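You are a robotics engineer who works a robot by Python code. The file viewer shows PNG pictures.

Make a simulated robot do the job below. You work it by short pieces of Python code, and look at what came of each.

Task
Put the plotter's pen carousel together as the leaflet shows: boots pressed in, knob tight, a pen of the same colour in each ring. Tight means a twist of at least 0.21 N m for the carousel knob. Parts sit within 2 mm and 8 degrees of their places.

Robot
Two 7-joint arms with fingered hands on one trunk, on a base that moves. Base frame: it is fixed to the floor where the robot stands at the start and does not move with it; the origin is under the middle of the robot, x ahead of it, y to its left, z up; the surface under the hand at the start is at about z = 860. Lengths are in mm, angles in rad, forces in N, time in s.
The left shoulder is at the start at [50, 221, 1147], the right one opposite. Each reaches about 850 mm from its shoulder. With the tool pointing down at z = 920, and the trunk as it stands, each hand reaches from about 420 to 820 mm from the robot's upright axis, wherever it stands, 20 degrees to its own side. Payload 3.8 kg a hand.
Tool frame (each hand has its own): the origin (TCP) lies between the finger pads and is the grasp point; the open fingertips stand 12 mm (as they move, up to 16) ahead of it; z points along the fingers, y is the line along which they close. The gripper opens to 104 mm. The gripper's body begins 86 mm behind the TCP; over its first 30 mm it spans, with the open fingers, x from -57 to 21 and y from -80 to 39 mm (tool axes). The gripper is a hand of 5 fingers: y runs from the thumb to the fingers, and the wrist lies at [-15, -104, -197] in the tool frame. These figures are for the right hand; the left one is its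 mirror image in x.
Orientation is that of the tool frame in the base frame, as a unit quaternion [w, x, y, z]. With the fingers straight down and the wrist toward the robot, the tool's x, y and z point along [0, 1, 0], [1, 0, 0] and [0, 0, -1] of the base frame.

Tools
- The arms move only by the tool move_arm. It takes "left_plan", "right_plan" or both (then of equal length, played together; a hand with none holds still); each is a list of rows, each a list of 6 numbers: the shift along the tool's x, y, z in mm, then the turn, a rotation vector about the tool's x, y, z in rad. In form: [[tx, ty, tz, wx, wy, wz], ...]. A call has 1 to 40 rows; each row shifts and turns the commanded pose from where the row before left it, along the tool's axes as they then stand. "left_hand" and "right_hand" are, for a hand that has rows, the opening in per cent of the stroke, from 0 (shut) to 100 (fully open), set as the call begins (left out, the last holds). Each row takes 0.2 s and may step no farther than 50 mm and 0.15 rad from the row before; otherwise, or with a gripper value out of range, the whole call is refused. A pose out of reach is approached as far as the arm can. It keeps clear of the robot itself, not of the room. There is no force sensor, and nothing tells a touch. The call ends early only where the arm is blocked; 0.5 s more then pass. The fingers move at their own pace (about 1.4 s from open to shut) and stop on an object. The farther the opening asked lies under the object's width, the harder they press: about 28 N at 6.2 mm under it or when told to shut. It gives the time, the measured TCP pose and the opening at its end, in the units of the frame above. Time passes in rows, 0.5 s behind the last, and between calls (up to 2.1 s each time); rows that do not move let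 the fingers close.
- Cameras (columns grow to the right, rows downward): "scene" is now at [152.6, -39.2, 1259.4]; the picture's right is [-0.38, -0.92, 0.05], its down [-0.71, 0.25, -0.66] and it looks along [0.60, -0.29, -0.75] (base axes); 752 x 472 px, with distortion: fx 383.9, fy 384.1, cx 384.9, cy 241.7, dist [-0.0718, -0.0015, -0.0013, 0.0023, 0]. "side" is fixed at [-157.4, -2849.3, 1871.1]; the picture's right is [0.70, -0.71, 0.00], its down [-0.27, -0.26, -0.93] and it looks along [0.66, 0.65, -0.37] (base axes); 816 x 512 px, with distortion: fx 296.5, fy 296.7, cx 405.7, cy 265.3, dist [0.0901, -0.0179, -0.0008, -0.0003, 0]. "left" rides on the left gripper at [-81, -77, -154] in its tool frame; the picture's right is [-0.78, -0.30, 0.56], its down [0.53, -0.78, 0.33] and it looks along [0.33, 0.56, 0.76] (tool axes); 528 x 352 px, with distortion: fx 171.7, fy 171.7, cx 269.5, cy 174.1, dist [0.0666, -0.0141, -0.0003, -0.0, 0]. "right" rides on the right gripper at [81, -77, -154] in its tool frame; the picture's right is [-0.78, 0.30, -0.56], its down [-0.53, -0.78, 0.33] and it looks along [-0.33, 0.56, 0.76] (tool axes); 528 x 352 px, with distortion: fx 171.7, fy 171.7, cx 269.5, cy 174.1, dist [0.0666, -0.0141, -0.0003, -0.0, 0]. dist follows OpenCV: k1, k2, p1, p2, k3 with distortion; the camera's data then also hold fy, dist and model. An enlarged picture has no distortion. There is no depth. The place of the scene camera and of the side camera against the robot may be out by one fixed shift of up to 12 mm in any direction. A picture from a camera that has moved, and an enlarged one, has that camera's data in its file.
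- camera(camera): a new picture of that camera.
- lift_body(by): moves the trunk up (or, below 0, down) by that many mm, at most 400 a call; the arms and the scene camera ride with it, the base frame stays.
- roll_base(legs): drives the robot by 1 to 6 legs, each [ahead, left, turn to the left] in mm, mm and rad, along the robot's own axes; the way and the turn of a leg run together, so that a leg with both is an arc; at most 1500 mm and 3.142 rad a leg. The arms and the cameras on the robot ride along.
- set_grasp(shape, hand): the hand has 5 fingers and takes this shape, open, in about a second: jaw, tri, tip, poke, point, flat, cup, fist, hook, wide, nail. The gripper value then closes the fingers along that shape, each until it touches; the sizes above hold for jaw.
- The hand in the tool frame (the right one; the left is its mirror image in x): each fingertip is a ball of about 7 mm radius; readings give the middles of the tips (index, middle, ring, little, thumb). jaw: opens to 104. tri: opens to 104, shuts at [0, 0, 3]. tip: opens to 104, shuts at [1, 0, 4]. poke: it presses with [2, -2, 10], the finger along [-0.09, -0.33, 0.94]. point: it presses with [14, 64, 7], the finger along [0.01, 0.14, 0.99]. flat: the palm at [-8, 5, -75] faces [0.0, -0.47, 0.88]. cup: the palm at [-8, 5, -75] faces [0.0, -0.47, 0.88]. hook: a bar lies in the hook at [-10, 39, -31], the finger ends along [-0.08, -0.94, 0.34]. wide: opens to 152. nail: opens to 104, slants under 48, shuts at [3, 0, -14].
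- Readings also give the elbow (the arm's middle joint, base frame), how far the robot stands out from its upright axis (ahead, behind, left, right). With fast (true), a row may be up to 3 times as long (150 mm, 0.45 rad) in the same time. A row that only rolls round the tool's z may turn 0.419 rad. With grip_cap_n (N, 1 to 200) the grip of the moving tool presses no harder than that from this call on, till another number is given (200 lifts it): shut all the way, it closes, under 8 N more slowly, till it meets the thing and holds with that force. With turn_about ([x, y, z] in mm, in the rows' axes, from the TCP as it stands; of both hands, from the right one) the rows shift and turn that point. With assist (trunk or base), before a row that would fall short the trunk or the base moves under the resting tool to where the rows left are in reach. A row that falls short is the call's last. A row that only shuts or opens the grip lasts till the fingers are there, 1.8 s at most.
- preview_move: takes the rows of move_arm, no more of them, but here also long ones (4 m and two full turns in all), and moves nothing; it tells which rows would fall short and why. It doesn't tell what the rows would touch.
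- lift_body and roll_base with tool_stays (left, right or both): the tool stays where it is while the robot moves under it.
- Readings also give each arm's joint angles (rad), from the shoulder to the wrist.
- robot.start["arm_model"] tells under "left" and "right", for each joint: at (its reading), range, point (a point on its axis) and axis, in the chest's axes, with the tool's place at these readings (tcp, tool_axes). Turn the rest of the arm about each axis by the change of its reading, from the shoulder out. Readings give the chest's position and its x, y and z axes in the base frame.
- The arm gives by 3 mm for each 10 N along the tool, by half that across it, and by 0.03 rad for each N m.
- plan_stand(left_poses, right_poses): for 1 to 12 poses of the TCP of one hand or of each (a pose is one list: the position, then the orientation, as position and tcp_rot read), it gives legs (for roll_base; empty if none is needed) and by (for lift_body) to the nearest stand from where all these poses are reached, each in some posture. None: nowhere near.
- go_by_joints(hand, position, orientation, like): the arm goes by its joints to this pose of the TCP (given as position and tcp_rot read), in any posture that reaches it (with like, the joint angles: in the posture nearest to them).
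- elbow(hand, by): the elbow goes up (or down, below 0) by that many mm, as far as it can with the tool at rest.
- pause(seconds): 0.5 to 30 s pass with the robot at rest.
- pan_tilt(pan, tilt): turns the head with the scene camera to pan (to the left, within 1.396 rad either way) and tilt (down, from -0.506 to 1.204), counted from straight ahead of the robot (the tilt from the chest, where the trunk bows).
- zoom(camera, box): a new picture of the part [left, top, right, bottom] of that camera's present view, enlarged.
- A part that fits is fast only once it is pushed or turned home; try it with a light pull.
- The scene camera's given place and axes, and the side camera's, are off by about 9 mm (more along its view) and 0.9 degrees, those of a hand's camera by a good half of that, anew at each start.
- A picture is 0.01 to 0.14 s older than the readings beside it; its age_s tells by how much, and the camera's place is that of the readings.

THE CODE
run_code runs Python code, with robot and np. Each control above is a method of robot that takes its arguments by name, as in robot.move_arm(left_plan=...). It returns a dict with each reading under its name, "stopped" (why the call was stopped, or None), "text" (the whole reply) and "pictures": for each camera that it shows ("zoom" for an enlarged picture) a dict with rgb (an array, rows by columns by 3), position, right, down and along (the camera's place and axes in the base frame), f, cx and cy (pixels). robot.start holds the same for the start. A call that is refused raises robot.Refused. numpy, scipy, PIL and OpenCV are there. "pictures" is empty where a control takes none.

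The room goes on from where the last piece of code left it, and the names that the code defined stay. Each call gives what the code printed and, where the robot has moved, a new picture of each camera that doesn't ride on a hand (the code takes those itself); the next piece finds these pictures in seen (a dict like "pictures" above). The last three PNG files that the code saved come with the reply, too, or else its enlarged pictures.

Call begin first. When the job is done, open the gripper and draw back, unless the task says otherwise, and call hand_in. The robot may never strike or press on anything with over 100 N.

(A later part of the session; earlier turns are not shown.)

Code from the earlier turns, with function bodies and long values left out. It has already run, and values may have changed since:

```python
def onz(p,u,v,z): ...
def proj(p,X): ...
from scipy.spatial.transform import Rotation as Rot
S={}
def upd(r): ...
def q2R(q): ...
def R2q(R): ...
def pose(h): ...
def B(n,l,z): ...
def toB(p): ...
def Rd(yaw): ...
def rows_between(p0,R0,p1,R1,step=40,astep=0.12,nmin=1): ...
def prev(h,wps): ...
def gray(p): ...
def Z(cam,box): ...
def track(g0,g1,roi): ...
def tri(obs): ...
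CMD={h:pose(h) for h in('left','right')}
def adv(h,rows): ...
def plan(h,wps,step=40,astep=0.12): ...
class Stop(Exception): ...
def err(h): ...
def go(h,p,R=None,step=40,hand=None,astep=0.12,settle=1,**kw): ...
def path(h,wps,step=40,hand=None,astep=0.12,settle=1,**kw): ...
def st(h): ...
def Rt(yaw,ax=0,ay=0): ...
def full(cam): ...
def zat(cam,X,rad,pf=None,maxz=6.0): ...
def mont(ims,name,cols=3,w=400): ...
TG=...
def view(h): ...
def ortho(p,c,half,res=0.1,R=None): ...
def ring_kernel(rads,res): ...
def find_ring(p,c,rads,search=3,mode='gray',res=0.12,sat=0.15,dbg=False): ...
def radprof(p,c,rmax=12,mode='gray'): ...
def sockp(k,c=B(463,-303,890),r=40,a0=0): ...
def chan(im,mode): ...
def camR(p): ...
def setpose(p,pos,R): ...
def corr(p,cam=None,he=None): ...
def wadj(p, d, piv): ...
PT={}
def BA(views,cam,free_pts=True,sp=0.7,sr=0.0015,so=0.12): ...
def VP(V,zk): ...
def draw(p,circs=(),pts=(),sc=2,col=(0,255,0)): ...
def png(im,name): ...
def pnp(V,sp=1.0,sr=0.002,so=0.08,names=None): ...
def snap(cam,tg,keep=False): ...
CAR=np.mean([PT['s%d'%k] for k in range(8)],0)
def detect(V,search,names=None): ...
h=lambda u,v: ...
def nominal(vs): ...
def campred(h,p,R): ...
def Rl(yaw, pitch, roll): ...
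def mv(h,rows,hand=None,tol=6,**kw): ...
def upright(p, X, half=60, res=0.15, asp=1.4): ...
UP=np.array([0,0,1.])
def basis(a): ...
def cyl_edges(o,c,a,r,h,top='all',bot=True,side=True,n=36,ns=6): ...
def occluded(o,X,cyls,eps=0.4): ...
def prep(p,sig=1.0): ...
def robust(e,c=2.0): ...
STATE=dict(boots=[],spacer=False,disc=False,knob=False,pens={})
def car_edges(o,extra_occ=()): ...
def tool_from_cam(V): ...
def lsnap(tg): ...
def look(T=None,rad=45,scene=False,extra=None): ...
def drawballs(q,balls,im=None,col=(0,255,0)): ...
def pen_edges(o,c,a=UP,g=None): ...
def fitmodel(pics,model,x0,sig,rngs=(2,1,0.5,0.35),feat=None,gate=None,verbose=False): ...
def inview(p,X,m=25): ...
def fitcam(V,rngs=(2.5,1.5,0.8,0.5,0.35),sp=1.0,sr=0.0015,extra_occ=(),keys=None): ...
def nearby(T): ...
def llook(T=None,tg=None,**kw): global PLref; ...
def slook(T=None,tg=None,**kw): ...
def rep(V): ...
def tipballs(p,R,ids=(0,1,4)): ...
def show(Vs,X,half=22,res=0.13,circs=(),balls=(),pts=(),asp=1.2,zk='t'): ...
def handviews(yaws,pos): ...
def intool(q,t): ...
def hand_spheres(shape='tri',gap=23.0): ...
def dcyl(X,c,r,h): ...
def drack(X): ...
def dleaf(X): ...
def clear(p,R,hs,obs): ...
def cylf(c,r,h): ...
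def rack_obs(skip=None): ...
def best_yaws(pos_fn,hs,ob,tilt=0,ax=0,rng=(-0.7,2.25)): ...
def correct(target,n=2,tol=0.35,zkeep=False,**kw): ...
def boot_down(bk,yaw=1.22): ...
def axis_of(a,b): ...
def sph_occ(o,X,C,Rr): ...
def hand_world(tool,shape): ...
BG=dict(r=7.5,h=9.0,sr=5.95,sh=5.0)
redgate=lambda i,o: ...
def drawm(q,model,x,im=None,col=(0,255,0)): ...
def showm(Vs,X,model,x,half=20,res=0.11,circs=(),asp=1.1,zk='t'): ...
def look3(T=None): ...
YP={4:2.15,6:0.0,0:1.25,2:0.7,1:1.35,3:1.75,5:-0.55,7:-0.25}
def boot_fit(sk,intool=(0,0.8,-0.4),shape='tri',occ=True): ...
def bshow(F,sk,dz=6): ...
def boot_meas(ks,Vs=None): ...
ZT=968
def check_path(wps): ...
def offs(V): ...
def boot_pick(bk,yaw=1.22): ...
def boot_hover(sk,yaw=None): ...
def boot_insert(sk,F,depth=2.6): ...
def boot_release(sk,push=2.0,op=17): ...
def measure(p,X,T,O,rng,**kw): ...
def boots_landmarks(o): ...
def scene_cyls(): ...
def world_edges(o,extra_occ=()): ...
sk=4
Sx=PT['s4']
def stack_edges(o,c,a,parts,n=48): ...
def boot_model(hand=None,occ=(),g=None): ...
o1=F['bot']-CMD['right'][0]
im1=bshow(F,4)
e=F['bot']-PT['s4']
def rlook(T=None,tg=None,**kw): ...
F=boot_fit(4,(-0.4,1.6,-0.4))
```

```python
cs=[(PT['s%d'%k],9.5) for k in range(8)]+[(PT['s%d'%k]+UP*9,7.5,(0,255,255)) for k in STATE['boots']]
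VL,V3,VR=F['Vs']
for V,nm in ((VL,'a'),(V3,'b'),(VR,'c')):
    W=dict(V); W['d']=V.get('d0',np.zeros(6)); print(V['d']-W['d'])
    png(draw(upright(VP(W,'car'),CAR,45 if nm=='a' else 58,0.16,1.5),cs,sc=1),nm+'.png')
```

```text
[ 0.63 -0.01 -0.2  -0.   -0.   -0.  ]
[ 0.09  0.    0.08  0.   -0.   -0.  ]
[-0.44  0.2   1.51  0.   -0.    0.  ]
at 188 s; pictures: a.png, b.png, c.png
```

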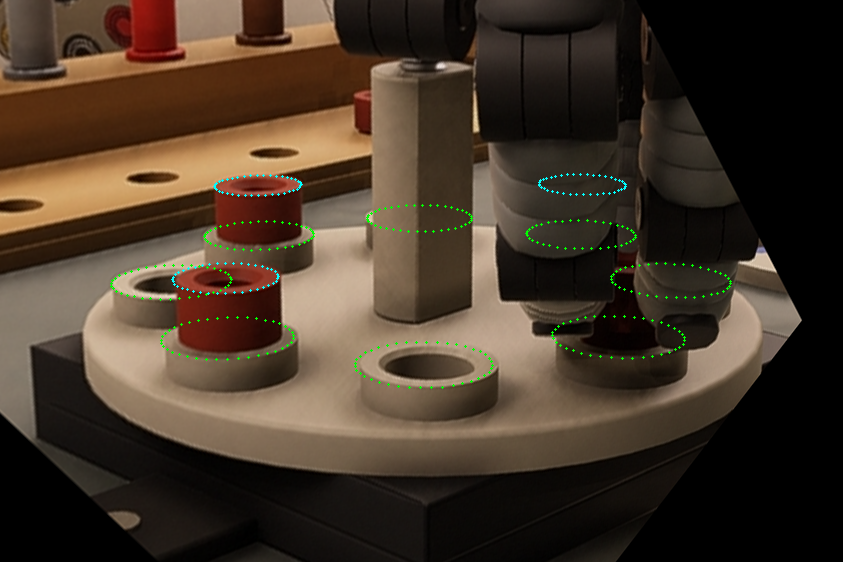

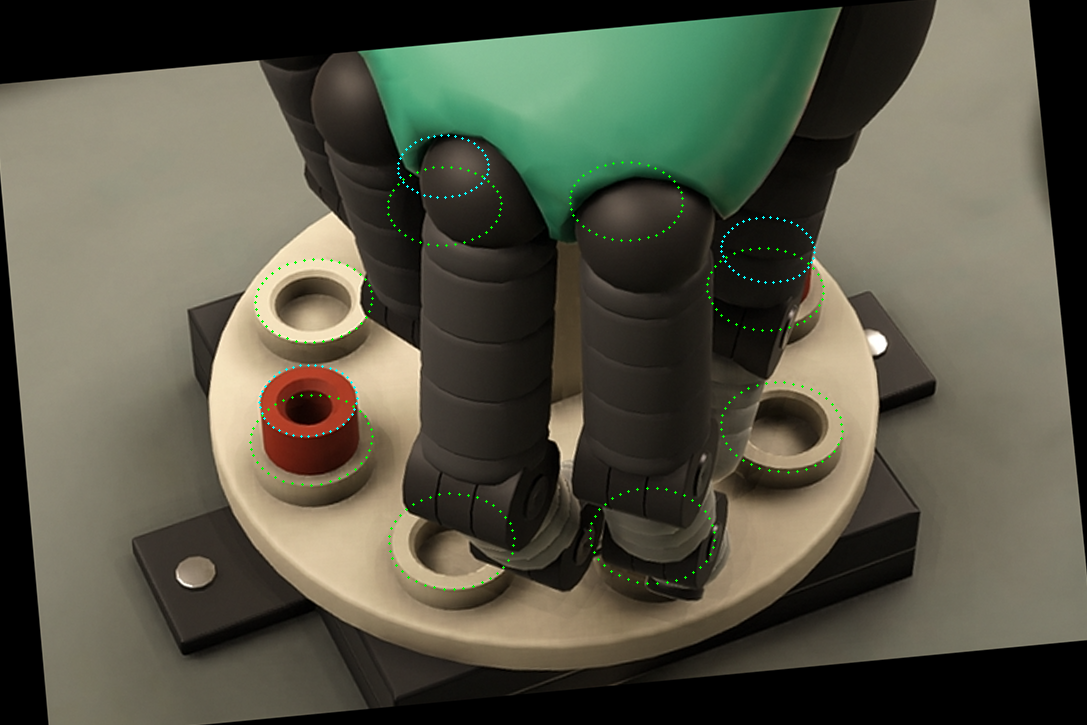

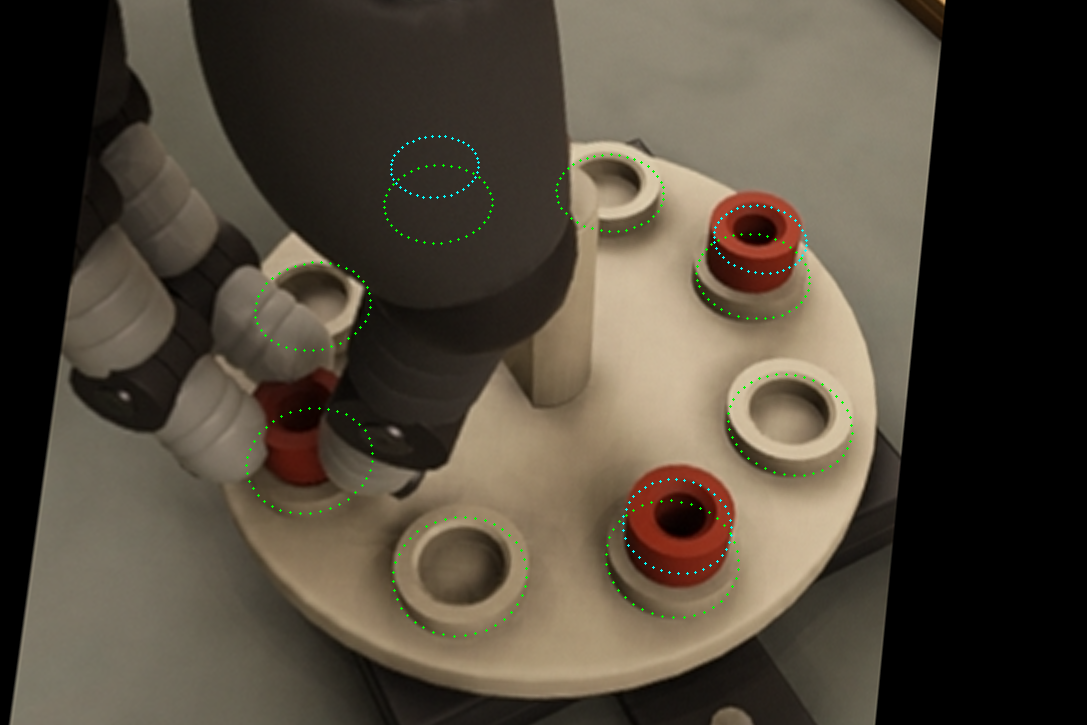

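```python
def seed(V,search=4):
    """coarse shift of the camera from the socket and boot bores"""
    c=[]
    for k in range(8):
        if STATE['disc']: break
        if k in STATE['boots']: c.append((PT['s%d'%k]+UP*7.6,[(3.2,1)],'red','car'))
        else: c.append((PT['s%d'%k],[(9.55,-1),(6.05,1)],'gray','car'))
    c+=STATE.get('seeds',[])
    p0=VP(V,'car') if 'car' in V['z'] else None
    if p0 is None: return
    A=np.eye(3)/2.0**2; b=np.zeros(3); n=0; sh=[]
    for X,rads,mode,zk in c:
        Y,s=find_ring(p0,X,rads,search,mode,res=0.15)
        if Y is not None and s>0.62: sh.append((X,Y))
    if len(sh)<2: return
    med=np.median([X-Y for X,Y in sh],0)
    for X,Y in sh:
        if np.linalg.norm(X-Y-med)>1.0: continue
        d=Y-p0['position']; d/=np.linalg.norm(d); M=(np.eye(3)-np.outer(d,d))/0.2**2; A+=M; b+=M@(X-Y); n+=1
    if n>=2: V['d'][:3]+=np.linalg.solve(A,b); return n
def rlook(T=None,tg=None,**kw):
    T=CMD['right'][0] if T is None else T
    V=snap('right',tg or nearby(T)); best=None; starts=[]
    V['d']=np.zeros(6)
    if toB(T)[0]<560 and seed(V): starts.append((V['d'].copy(),(0.8,0.5,0.35)))
    d1=np.r_[CMD['right'][0]+B(-1.6,0.4,1.2)-V['read'][0],0,0,0]
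    starts+=[(np.zeros(6),(2.5,1.5,0.8,0.5,0.35)),(d1,(1.5,0.8,0.5,0.35))]
    for d,rn in starts:
        V['d']=d.copy(); q=fitcam(V,rngs=rn,**kw)
        if best is None or q[0]>best[0][0]: best=(q,V['d'].copy())
        if q[0]>0.5*q[1]: break
    V['q'],V['d']=best; V['tool']=tool_from_cam(V); return V
F=boot_fit(4,(-0.4,1.6,-0.4)); png(bshow(F,4),'a.png')
```

```text
camq [(186, 389), (62, 115), (92, 229)] bottom-socket [-0.01 -0.79 -1.71] tilt [-0.03 -0.01] sd [0.39 0.67 0.86] [(0, 8), (0, 0), (12, 22)] in tool [-0.96  1.32 -0.08] true-cmd [-2.37 -0.56  3.01]
at 188 s; pictures: a.png
```

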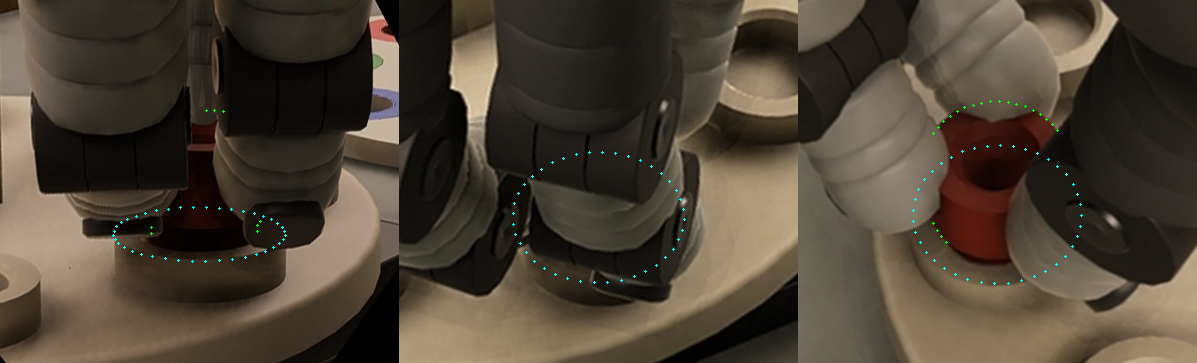

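```python
im0=boot_release(4,push=2.0)
S0=[PT['s%d'%k].copy() for k in range(8)]; CAR0=CAR.copy(); BASE=np.zeros(3)
def set_base(x):
    global CAR
    Rz=Rot.from_rotvec([0,0,x[2]]).as_matrix(); CAR=CAR0+B(x[0],x[1],0)
    for k in range(8): PT['s%d'%k]=CAR+Rz@(S0[k]-CAR0)
    BASE[:]=x
def rack_only(V,**kw):
    # camera pose from the fixed rack alone
    global world_edges
    keep=world_edges
    def f(o,e=()):
        X,T,O=keep(o,e); m=np.linalg.norm(X-CAR,axis=1)>90; return X[m],T[m],O[m]
    world_edges=f
    try: return fitcam(V,**kw)
    finally: world_edges=keep
def base_update():
    tg={'car':TG['car'],'p0':TG['p0'],'p1':TG['p1'],'p2':TG['p2'],'p3':TG['p3']}
    VL=lsnap(tg); VL['d0']=VL['d'].copy(); rack_only(VL,rngs=(1.2,0.6,0.35),sp=0.4,sr=0.0007)
    V3=snap('scene',tg); V3['d']=np.zeros(6); rack_only(V3,sp=0.7,sr=0.001)
    b0=BASE.copy()
    def mod(x,o):
        set_base(x); X,T,O=world_edges(o); m=np.linalg.norm(X-CAR,axis=1)<90; return X[m],T[m],O[m]
    res=[]
    for pics in ([VP(VL,'car')],[VP(V3,'car')],[VP(VL,'car'),VP(V3,'car')]):
        x,sd,q=fitmodel(pics,mod,b0,[1,1,0.03],rngs=(1.2,0.6,0.35)); print('base',x[:2],'deg %.2f'%np.degrees(x[2]),q); res.append(x)
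    set_base(b0); print(VL['q'],V3['q'],VL['d']-VL['d0'],V3['d'])
    return res
res=base_update(); png(im0,'a.png')
```

```text
boot 4 top-socket [-0.29 -0.11  8.75] tilt [-0.03  0.03] sdz 0.07 [(23, 41), (39, 40), (29, 41)]
base [ 1.41 -1.9 ] deg 0.80 [(151, 350)]
base [ 0.56 -0.29] deg 0.74 [(199, 283)]
base [ 0.45 -0.34] deg 0.62 [(85, 351), (180, 283)]
(419, 639, 0.11) (307, 456, 0.09) [-0.07  0.31  0.7  -0.    0.   -0.  ] [ 0.05 -0.08  0.17  0.   -0.    0.  ]
at 193 s; pictures: scene, side, a.png
```

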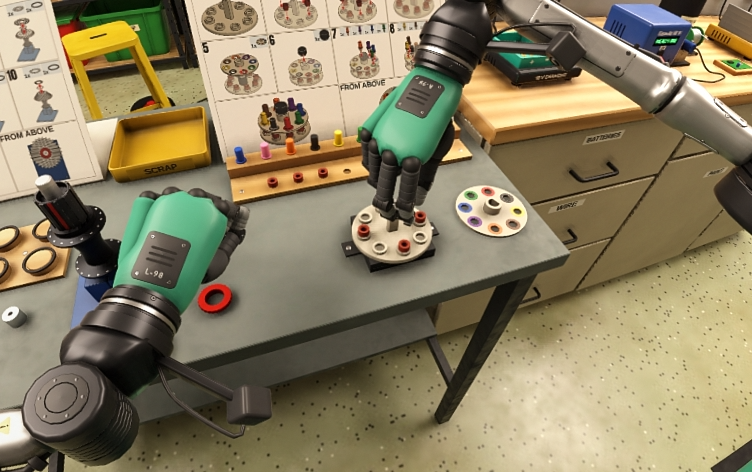

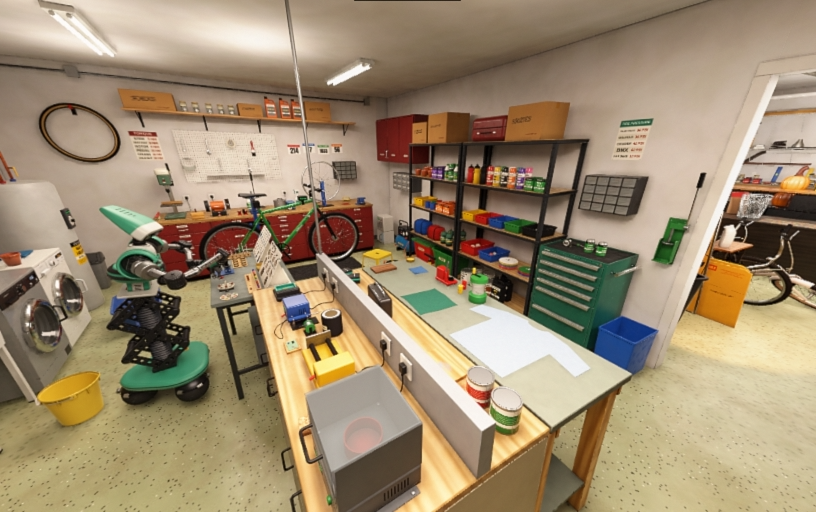

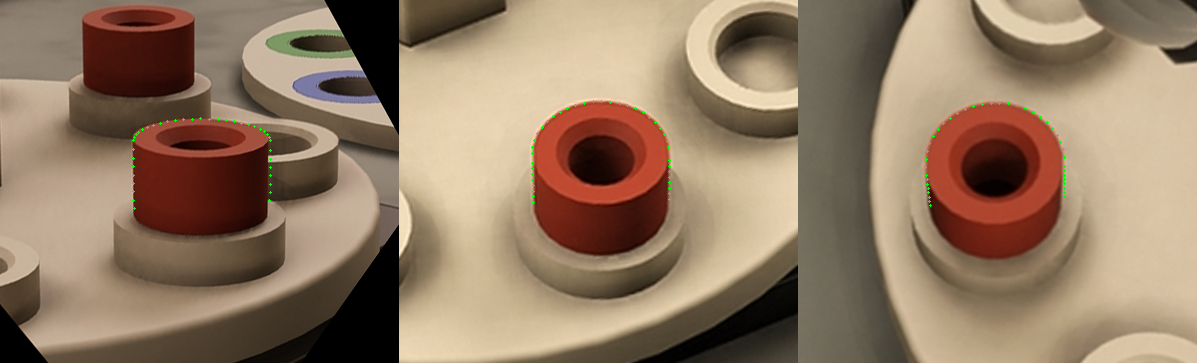

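```python
set_base([0.15,-0.2,np.radians(0.75)])
go('right',CAR+B(0,0,90),Rd(0.76),settle=1)
upd(robot.set_grasp(shape='poke',hand='right')); print(S['right_opening'],S['right_fingertips'])
HP=handviews((0.76,2.2),CAR+B(0,0,70)); st('right'); print(S['right_opening'],S['right_fingertips'])
HQ=[upright(VP(VL,'t'),t[0]+UP*35,55,0.2,1.15) for VL,t,ft,_ in HP]
png(np.hstack([drawballs(q,[(h[1][0]+h[1][1]@(h[2][i]+[0,0,-2.4]),6.6) for i in (0,4)]) for q,h in zip(HQ,HP)]),'a.png')
```

```text
0.0 [[2.2, 6.7, 4.8], [-9.1, -2.6, -42.3], [-24.4, -5.3, -49.0], [-38.6, -8.5, -54.5], [10.2, 1.3, -37.6]]
right t 201.3 cmdB [ 461.7 -309.4  959.7] err [-0.2  0.6  1.7] [9. 9. 3.] open 0.0 J [ 1.36  0.84 -1.04  1.54  2.   -1.78 -1.45] elb [ 256. -545. 1086.]
0.0 [[3.4, 0.3, 3.1], [-9.3, -3.6, -46.5], [-24.6, -7.7, -55.2], [-37.0, -9.0, -61.9], [5.3, -2.8, -41.1]]
at 201 s; pictures: scene, side, a.png
```

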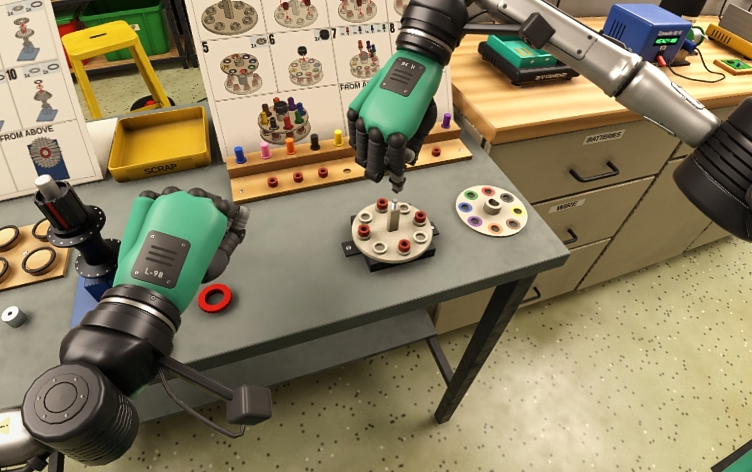

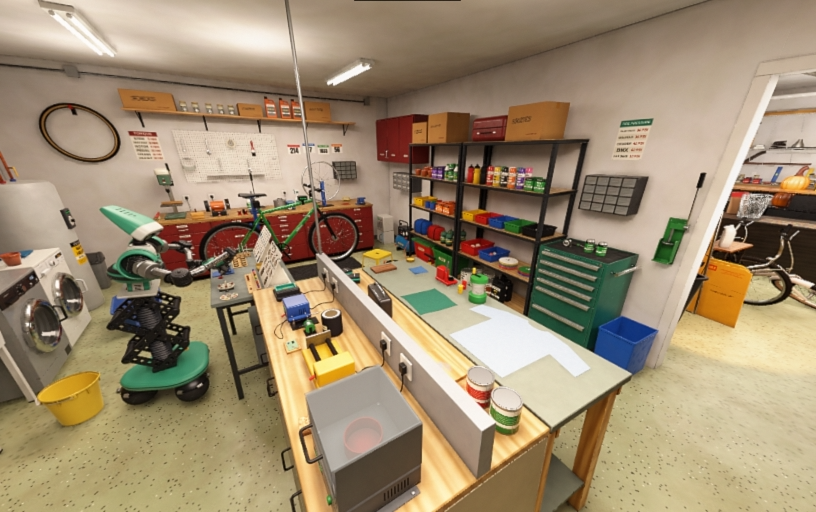

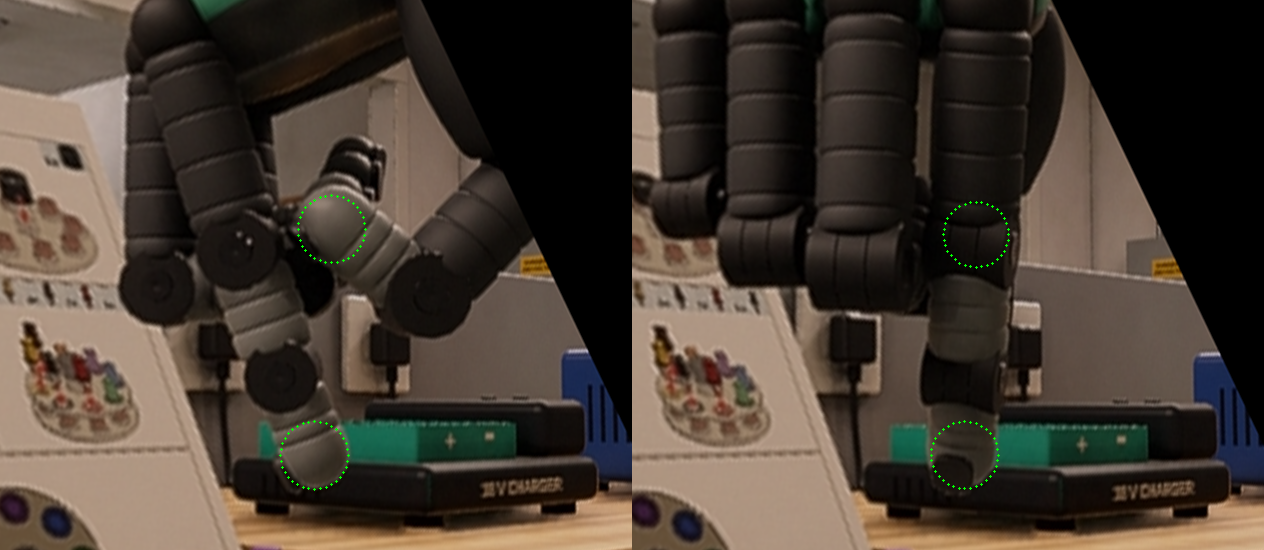

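```python
PK=np.array([3.0,1.8,8.3])
YK={2:0.7,0:1.25,6:0.2,4:2.1,1:1.45,3:1.6,5:-0.1,7:0.8}
def poke_hover(top,yaw,zt=None):
    R=Rd(yaw); G=top-R@PK; zt=zt or ZT
    wps=[(CMD['right'][0]*[1,1,0]+UP*zt,None),(np.r_[G[:2],zt],R),(G+UP*18,R,20),(G+UP*6-B(-1.6,0.4,1.2),R,8)]
    check_path(wps+[(G-UP*10,R)]); path('right',wps,settle=2)
    V=rlook(); o=offs(V); assert np.linalg.norm(o)<5,(o,V['q'])
    o=(2*o+B(-1.6,0.4,1.2))/3
    go('right',G+UP*2-o,None,step=3); V=rlook(); o=(o+offs(V))/2
    return G,o,V
def poke_press(G,o,depths,looks=True):
    for d in depths:
        go('right',G-UP*d-o,None,step=1.5,tol=20,settle=2); V=rlook(); dz=V['tool'][0]-G
        print('over',d,'true',toB(dz),'force~%.0f N'%((dz[2]+d)/0.3),V['q'],'tip',S['right_fingertips'][0],'read err',err('right')[0])
    return V
k=2; G,o,V=poke_hover(PT['s%d'%k]+UP*9,YK[k]); im1=show([llook(),slook(),V],PT['s%d'%k]+UP*10,18,0.11)
V=poke_press(G,o,(2,5,8)); im2=show([llook(),slook(),V],PT['s%d'%k]+UP*10,18,0.11); png(np.vstack([im1,im2]),'a.png')
```

```text
over 2 true [ 0.3   0.69 -0.98] force~3 N (194, 446, 0.13) tip [1.3, 0.8, 2.9] read err [-1.19  1.06  2.54]
over 5 true [ 0.03  0.73 -1.29] force~12 N (198, 446, 0.12) tip [1.3, 0.8, 2.9] read err [-1.48  0.99  5.34]
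over 8 true [ 0.9   1.09 -2.06] force~20 N (191, 451, 0.15) tip [2.6, -1.2, 1.1] read err [-0.72  1.69  7.04]
at 210 s; pictures: scene, side, a.png
```

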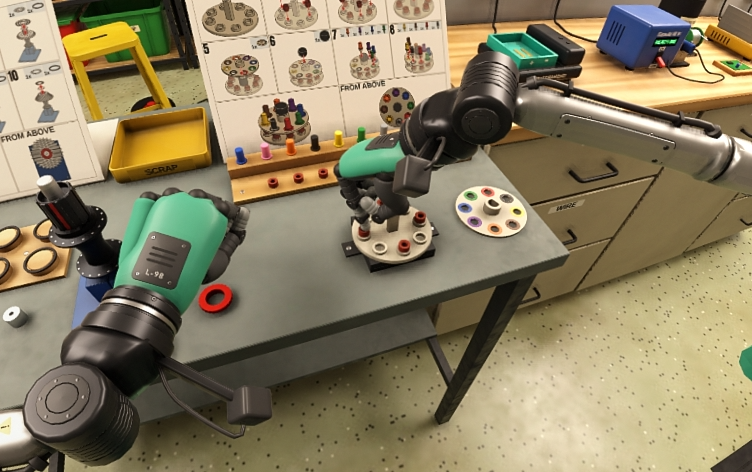

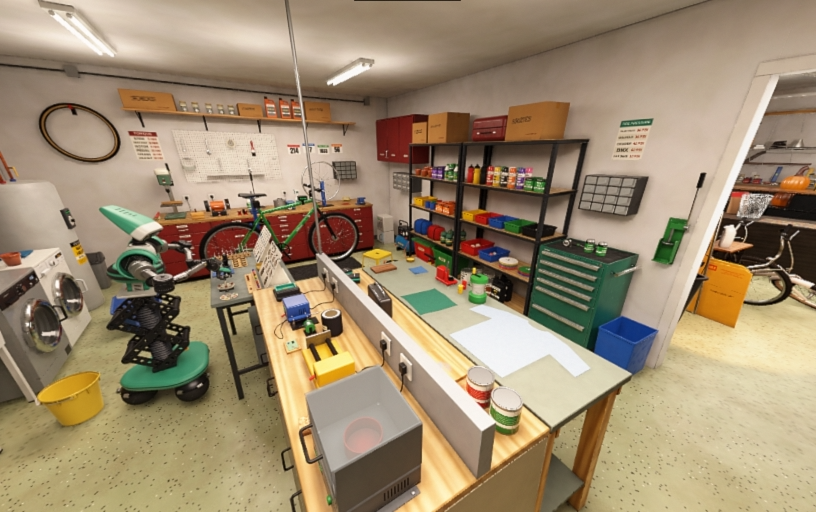

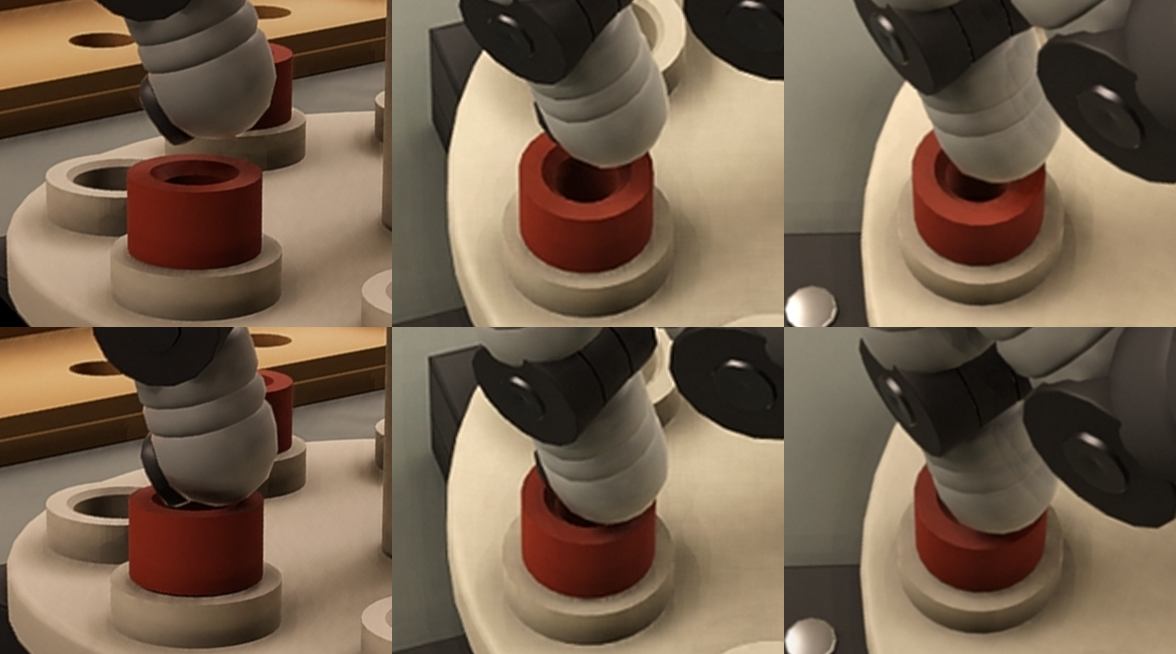

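```python
def poke_up(G,o):
    path('right',[(G+UP*3-o,None,3),(G+UP*20-o,None,10)],tol=8,settle=0)
V=poke_press(G,o,(11,)); poke_up(G,o); ims=[]
for k in (4,0,6):
    G,o,V=poke_hover(PT['s%d'%k]+UP*9,YK[k]); V=poke_press(G,o,(3,11)); ims.append(show([llook(),slook(),V],PT['s%d'%k]+UP*10,18,0.14)); poke_up(G,o)
path('right',[(CMD['right'][0]*[1,1,0]+UP*975,None),(CAR+B(30,-20,90),Rd(1.2))],settle=2)
Vs,o_=boot_meas([0,2,4,6]); res=base_update()
png(np.vstack(ims),'a.png')
```

```text
over 11 true [ 1.1   1.22 -2.24] force~29 N (195, 450, 0.13) tip [2.6, -1.2, 1.1] read err [-0.55  1.83  9.94]
over 3 true [ 0.12 -0.14 -0.69] force~8 N (113, 394, 0.24) tip [1.3, -0.9, 3.2] read err [-2.47 -1.18  4.63]
over 11 true [-0.47  1.72 -1.51] force~32 N (114, 410, 0.25) tip [3.4, -1.5, 1.8] read err [-1.66  2.31 12.03]
over 3 true [-0.56 -0.8  -1.55] force~5 N (110, 423, 0.33) tip [2.6, -2.1, 2.3] read err [-0.56  1.27  2.59]
over 11 true [ 0.66  1.82 -1.92] force~30 N (122, 448, 0.28) tip [2.6, -2.1, 2.3] read err [-1.28  2.12  9.59]
over 3 true [ 0.82  0.72 -1.42] force~5 N (186, 393, 0.21) tip [1.8, 0.4, 2.5] read err [-0.68  1.27  2.84]
over 11 true [ 1.9   0.75 -2.77] force~27 N (122, 391, 0.28) tip [2.9, -3.5, 2.1] read err [ 1.47  0.86 10.24]
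boot 0 top-socket [-1.02 -0.93  9.97] tilt [0.05 0.01] sdz 0.11 [(31, 40), (15, 40), (9, 41)]
boot 2 top-socket [0.14 0.04 9.5 ] tilt [0.   0.01] sdz 0.09 [(34, 40), (18, 40), (20, 41)]
boot 4 top-socket [-1.19  1.3   9.54] tilt [-0.02 -0.01] sdz 0.09 [(34, 41), (14, 41), (27, 42)]
boot 6 top-socket [-0.36 -0.81  9.18] tilt [0.02 0.02] sdz 0.16 [(17, 41), (36, 41), (1, 41)]
base [ 1.28 -1.98] deg -0.89 [(141, 356)]
base [ 0.29 -0.17] deg -1.07 [(305, 390)]
base [ 0.27 -0.17] deg -1.08 [(68, 348), (315, 390)]
(419, 639, 0.13) (464, 639, 0.08) [ 0.01  0.28  0.62 -0.    0.    0.  ] [-0.05 -0.06  0.09  0.   -0.   -0.  ]
at 245 s; pictures: scene, side, a.png
```

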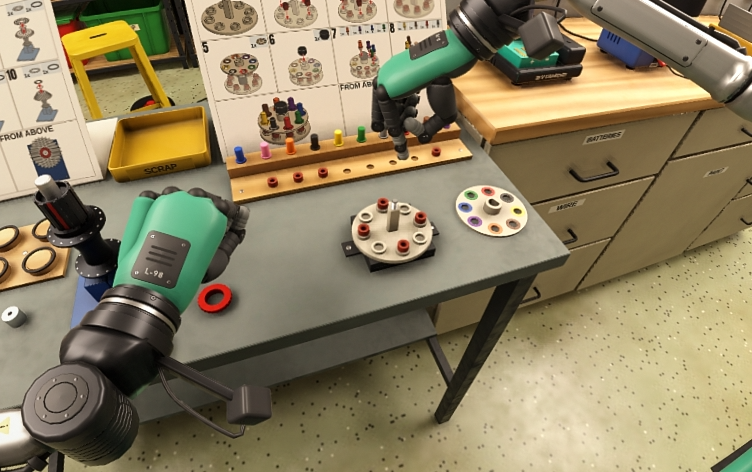

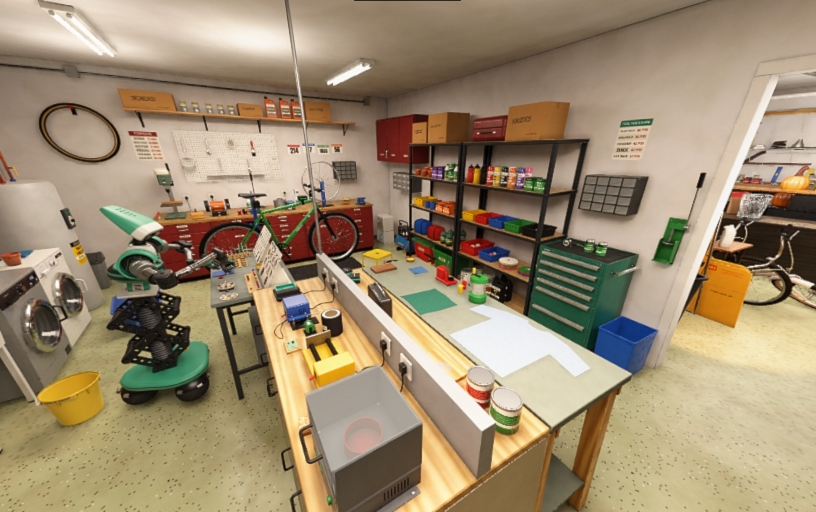

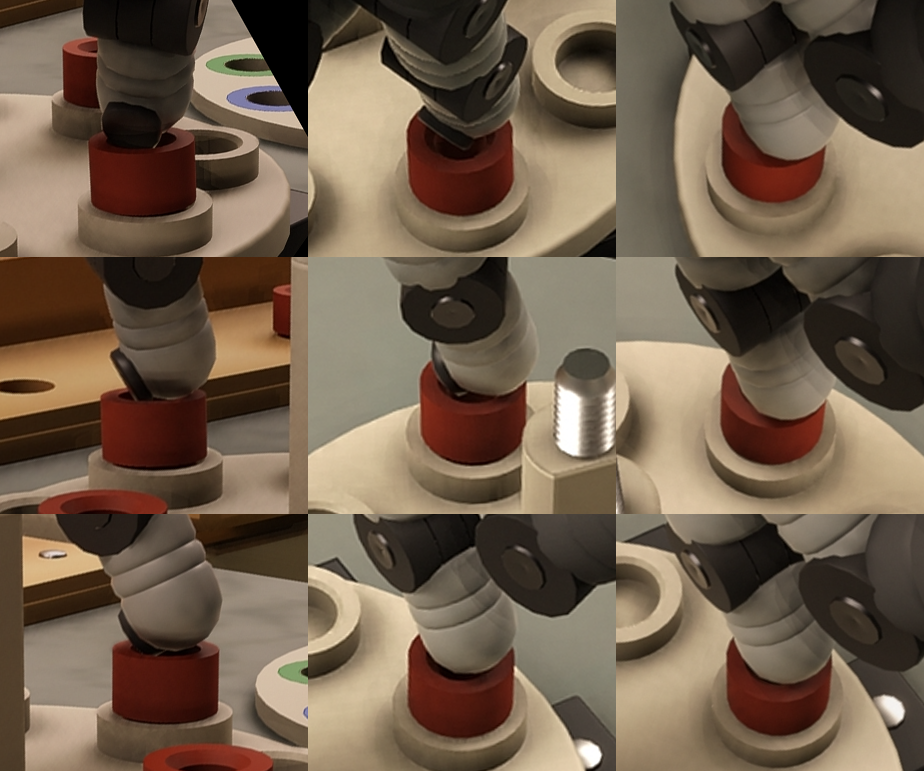

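```python
def base_fix(verbose=True):
    tg={'car':TG['car'],'p0':TG['p0'],'p1':TG['p1'],'p2':TG['p2'],'p3':TG['p3']}
    V3=snap('scene',tg); V3['d']=np.zeros(6); rack_only(V3,rngs=(1.5,0.8,0.5,0.35),sp=0.7,sr=0.001); b0=BASE.copy(); best=None
    def mod(x,o):
        set_base(x); X,T,O=world_edges(o); m=np.linalg.norm(X-CAR,axis=1)<90; return X[m],T[m],O[m]
    for th in (b0[2],-b0[2],0):
        x,sd,q=fitmodel([VP(V3,'car')],mod,[0.3,-0.15,th],[0.5,0.5,0.03],rngs=(1.0,0.6,0.35))
        if best is None or q[0][0]>best[1][0][0]: best=(x,q)
        if q[0][0]>0.62*q[0][1]: break
    x,q=best
    set_base(x-[0.25,-0.1,0] if q[0][0]>60 else b0)
    if verbose: print('base',BASE[:2],'deg %.2f'%np.degrees(BASE[2]),q)
base_fix(); Vs,o_=boot_meas([0,2,4,6])
upd(robot.set_grasp(shape='tri',hand='right'))
def pull_test(k,cap=1.5):
    R=Rd(YP[k]); top=PT['s%d'%k]+UP*9; G=top-R[:,1]*1.3+UP*0.3; o=B(-1.6,0.4,1.2)
    wps=[(CMD['right'][0]*[1,1,0]+UP*ZT,None),(np.r_[G[:2],ZT],R)]; path('right',wps,hand=17,settle=3)
    path('right',[(G+UP*25-o,R,20),(G+UP*11-o,R,8)],settle=2); V=rlook(); o=(o+2*offs(V))/3
    go('right',G-o,None,step=3); V=rlook(); print('at',toB(V['tool'][0]-G),V['q'])
    mv('right',[[0]*6]*10,hand=0,grip_cap_n=cap); print('opening',S['right_opening']); im1=show([llook(),slook(),rlook()],top,18,0.12)
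    go('right',CMD['right'][0]+UP*4,None,step=1); print('opening',S['right_opening']); V=rlook(); print('at',toB(V['tool'][0]-G),V['q']); im2=show([llook(),slook(),V],top,18,0.12,circs=[(top,7.5)])
    return np.vstack([im1,im2])
png(pull_test(2),'a.png')
```

```text
base [ 0.05 -0.08] deg -1.06 [(310, 390)]
boot 0 top-socket [ 0.01 -0.03  8.88] tilt [-0.04  0.01] sdz 0.09 [(31, 40), (39, 40), (29, 41)]
boot 2 top-socket [-0.14  0.11  9.12] tilt [0.01 0.  ] sdz 0.07 [(36, 40), (35, 40), (29, 41)]
boot 4 top-socket [-0.09  0.04  8.82] tilt [-0.04  0.02] sdz 0.08 [(37, 41), (39, 41), (38, 42)]
boot 6 top-socket [-0.14 -0.03  9.05] tilt [-0.02  0.01] sdz 0.09 [(31, 41), (32, 40), (41, 41)]
at [-0.24 -0.15  0.33] (229, 278, 0.08)
opening 9.7
opening 10.1
at [-0.61  0.3   4.34] (129, 253, 0.18)
at 255 s; pictures: scene, side, a.png
```

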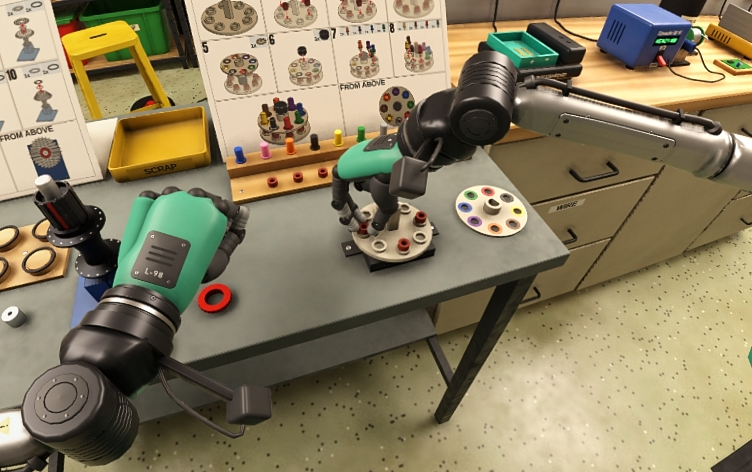

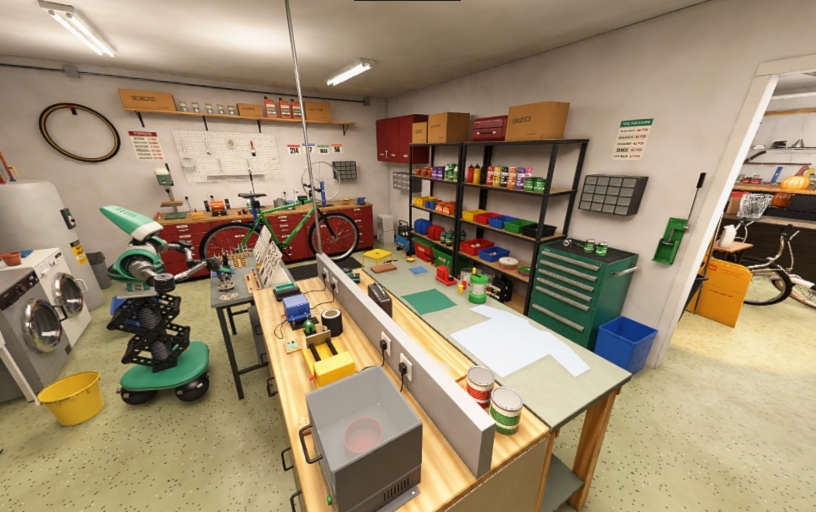

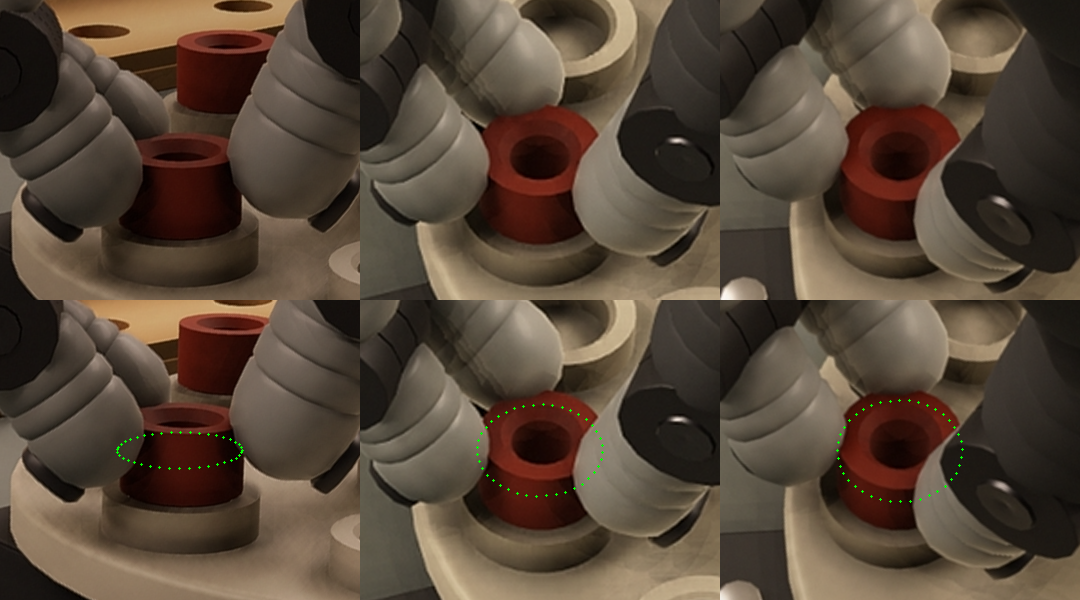

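```python
go('right',CMD['right'][0]-UP*4.5,None,step=0.8,settle=2)
mv('right',[[0]*6]*4,hand=17,grip_cap_n=10)
path('right',[(CMD['right'][0]+UP*12,None,4),(CMD['right'][0]*[1,1,0]+UP*975,None,20),(CAR+B(60,-20,90),Rd(1.2))],settle=2)
base_fix(); Vs,o_=boot_meas([0,2,4,6]); print([V['q'] for V in Vs],Vs[0]['d']-Vs[0]['d0'])
cs=[(PT['s%d'%k],9.5) for k in range(8)]+[(PT['s%d'%k]+UP*9,7.5,(0,255,255)) for k in STATE['boots']]
W=dict(Vs[0]); W['d']=W['d0']
png(draw(upright(VP(W,'car'),CAR,42,0.14,1.6),cs,sc=1),'a.png')
```

```text
base [ 0.16 -0.05] deg -1.20 [(326, 389)]
boot 0 top-socket [-0.13  0.01  8.89] tilt [-0.04  0.01] sdz 0.09 [(29, 40), (39, 40), (38, 41)]
boot 2 top-socket [-0.13  0.14  9.08] tilt [0.01 0.01] sdz 0.07 [(36, 40), (33, 40), (25, 41)]
boot 4 top-socket [-0.06  0.04  8.8 ] tilt [-0.04  0.02] sdz 0.09 [(36, 41), (39, 40), (36, 42)]
boot 6 top-socket [-0.13 -0.01  9.02] tilt [-0.02  0.01] sdz 0.08 [(32, 41), (33, 40), (43, 43)]
[(402, 611, 0.1), (348, 407, 0.07), (380, 419, 0.07)] [ 0.36 -0.19 -0.28 -0.   -0.   -0.  ]
at 261 s; pictures: scene, side, a.png
```

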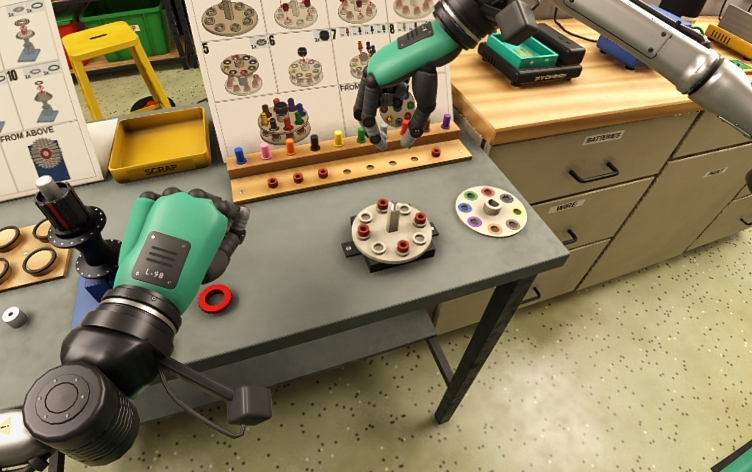

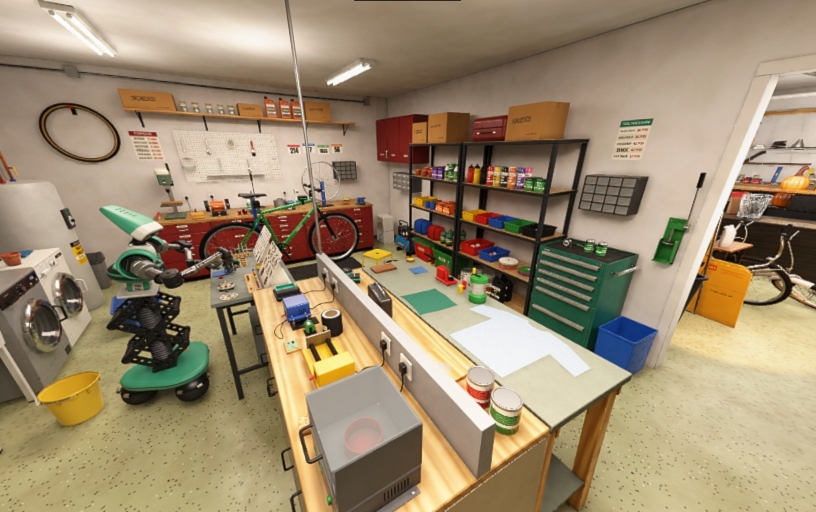

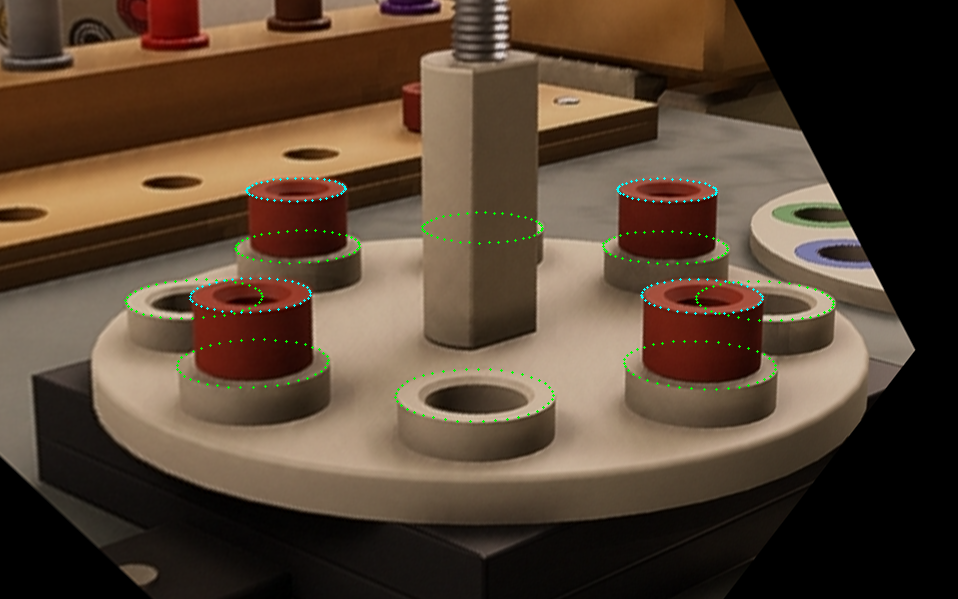

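```python
def car_obs(skip=None):
    ob={'shaft':cylf(CAR+UP*34,8,40),'stud':cylf(CAR+UP*47,4,14)}
    for j in STATE['boots']:
        if j!=skip: ob['B%d'%j]=cylf(PT['s%d'%j]+UP*9.1,7.5,10)
    return ob
for k in (1,3,5,7):
    for gap,up in ((7,10.5),(15,11.5)):
        print(k,gap,best_yaws(lambda R:PT['s%d'%k]+UP*up-R[:,1]*0.8,hand_spheres('tri',gap),car_obs(),rng=(-0.8,2.7)))
for k,y in ((5,-0.55),(5,-0.65),(5,2.55),(7,-0.25),(3,1.75)):
    H=PT['s%d'%k]+UP*10
    try: check_path([(np.r_[H[:2],ZT],Rd(1.0)),(np.r_[H[:2],ZT],Rd(y)),(H,Rd(y))]); print(k,y,'ok')
    except Stop as e: print(k,y,e)
```

```text
1 7 [(1.35, 4.5, 'B0:t2.7'), (0.1, 4.4, 'B2:t2.7'), (2.5, 3.0, 'B2:i2.4')]
1 15 [(1.3, 3.6, 'shaft:t1.9'), (0.15, 3.5, 'shaft:t1.9'), (2.55, 1.5, 'B2:i2.6')]
3 7 [(1.7, 4.7, 'shaft:t1.9'), (2.65, -0.5, 'shaft:t1.9'), (0.55, -1.4, 'B2:m2.4')]
3 15 [(1.7, 3.3, 'B4:t2.9'), (1.1, -1.6, 'B4:t2.9'), (0.45, -1.8, 'stud:r1.4')]
5 7 [(-0.6, 3.0, 'B6:m2.1'), (2.65, -1.0, 'B4:m2.6'), (2.1, -1.2, 'B4:m2.3')]
5 15 [(-0.55, 1.7, 'B6:m2.4'), (2.05, -1.6, 'B4:m2.6'), (2.65, -1.6, 'B4:m2.7')]
7 7 [(-0.25, 4.8, 'B6:t2.7'), (0.95, 3.3, 'B0:i2.4'), (0.35, 0.9, 'B6:t2.7')]
7 15 [(-0.25, 3.6, 'B6:t2.9'), (1.0, 1.7, 'B0:i2.6'), (0.55, -1.0, 'B0:i2.7')]
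5 -0.55 ok
5 -0.65 ok
5 2.55 ok
7 -0.25 ok
3 1.75 ok
at 261 s; pictures: scene, side
```

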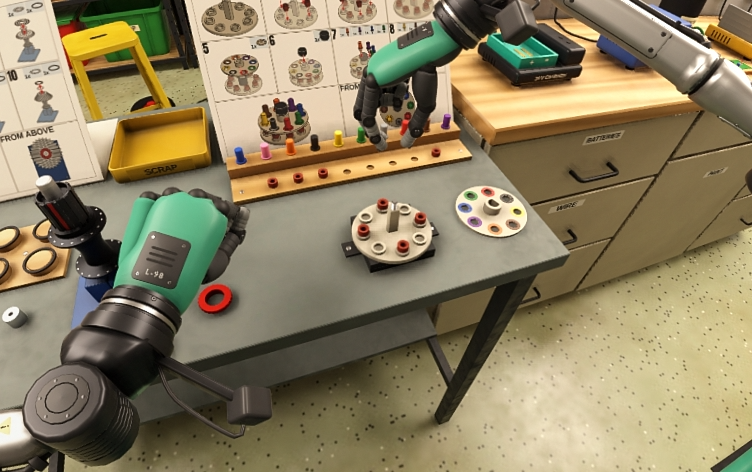

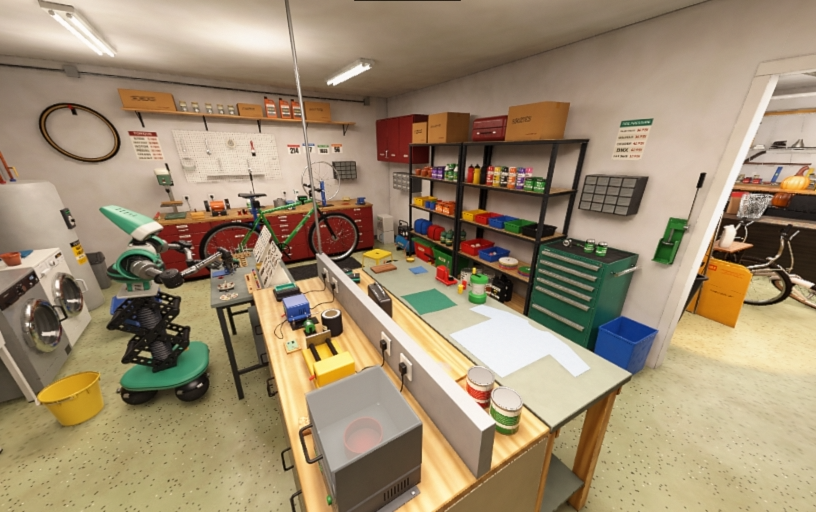

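```python
YP.update({1:1.33,3:1.7,5:-0.57,7:-0.25})
def do_boot(bk,sk):
    boot_pick(bk); base_fix(); F=boot_hover(sk); im1=bshow(F,sk); F=boot_insert(sk,F,2.8); return F,np.vstack([im1,bshow(F,sk)])
F,im=do_boot(2,1); png(im,'a.png')
```

```text
clear (2.6, 'b1:i2.4')
at boot [ 0.15  0.22 -0.72] (257, 420, 0.13)
opening 3.5
Traceback (most recent call last):
  File "code64", line 5, in <module>
    F,im=do_boot(2,1); png(im,'a.png')
         ~~~~~~~^^^^^
  File "code64", line 4, in do_boot
    boot_pick(bk); base_fix(); F=boot_hover(sk); im1=bshow(F,sk); F=boot_insert(sk,F,2.8); return F,np.vstack([im1,bshow(F,sk)])
    ~~~~~~~~~^^^^
  File "code48", line 22, in boot_pick
    assert 3.5<S['right_opening']<10
           ^^^^^^^^^^^^^^^^^^^^^^^^^
AssertionError
at 268 s; pictures: scene, side, 1164_zoom.png, 1165_zoom.png, 1166_zoom.png
```

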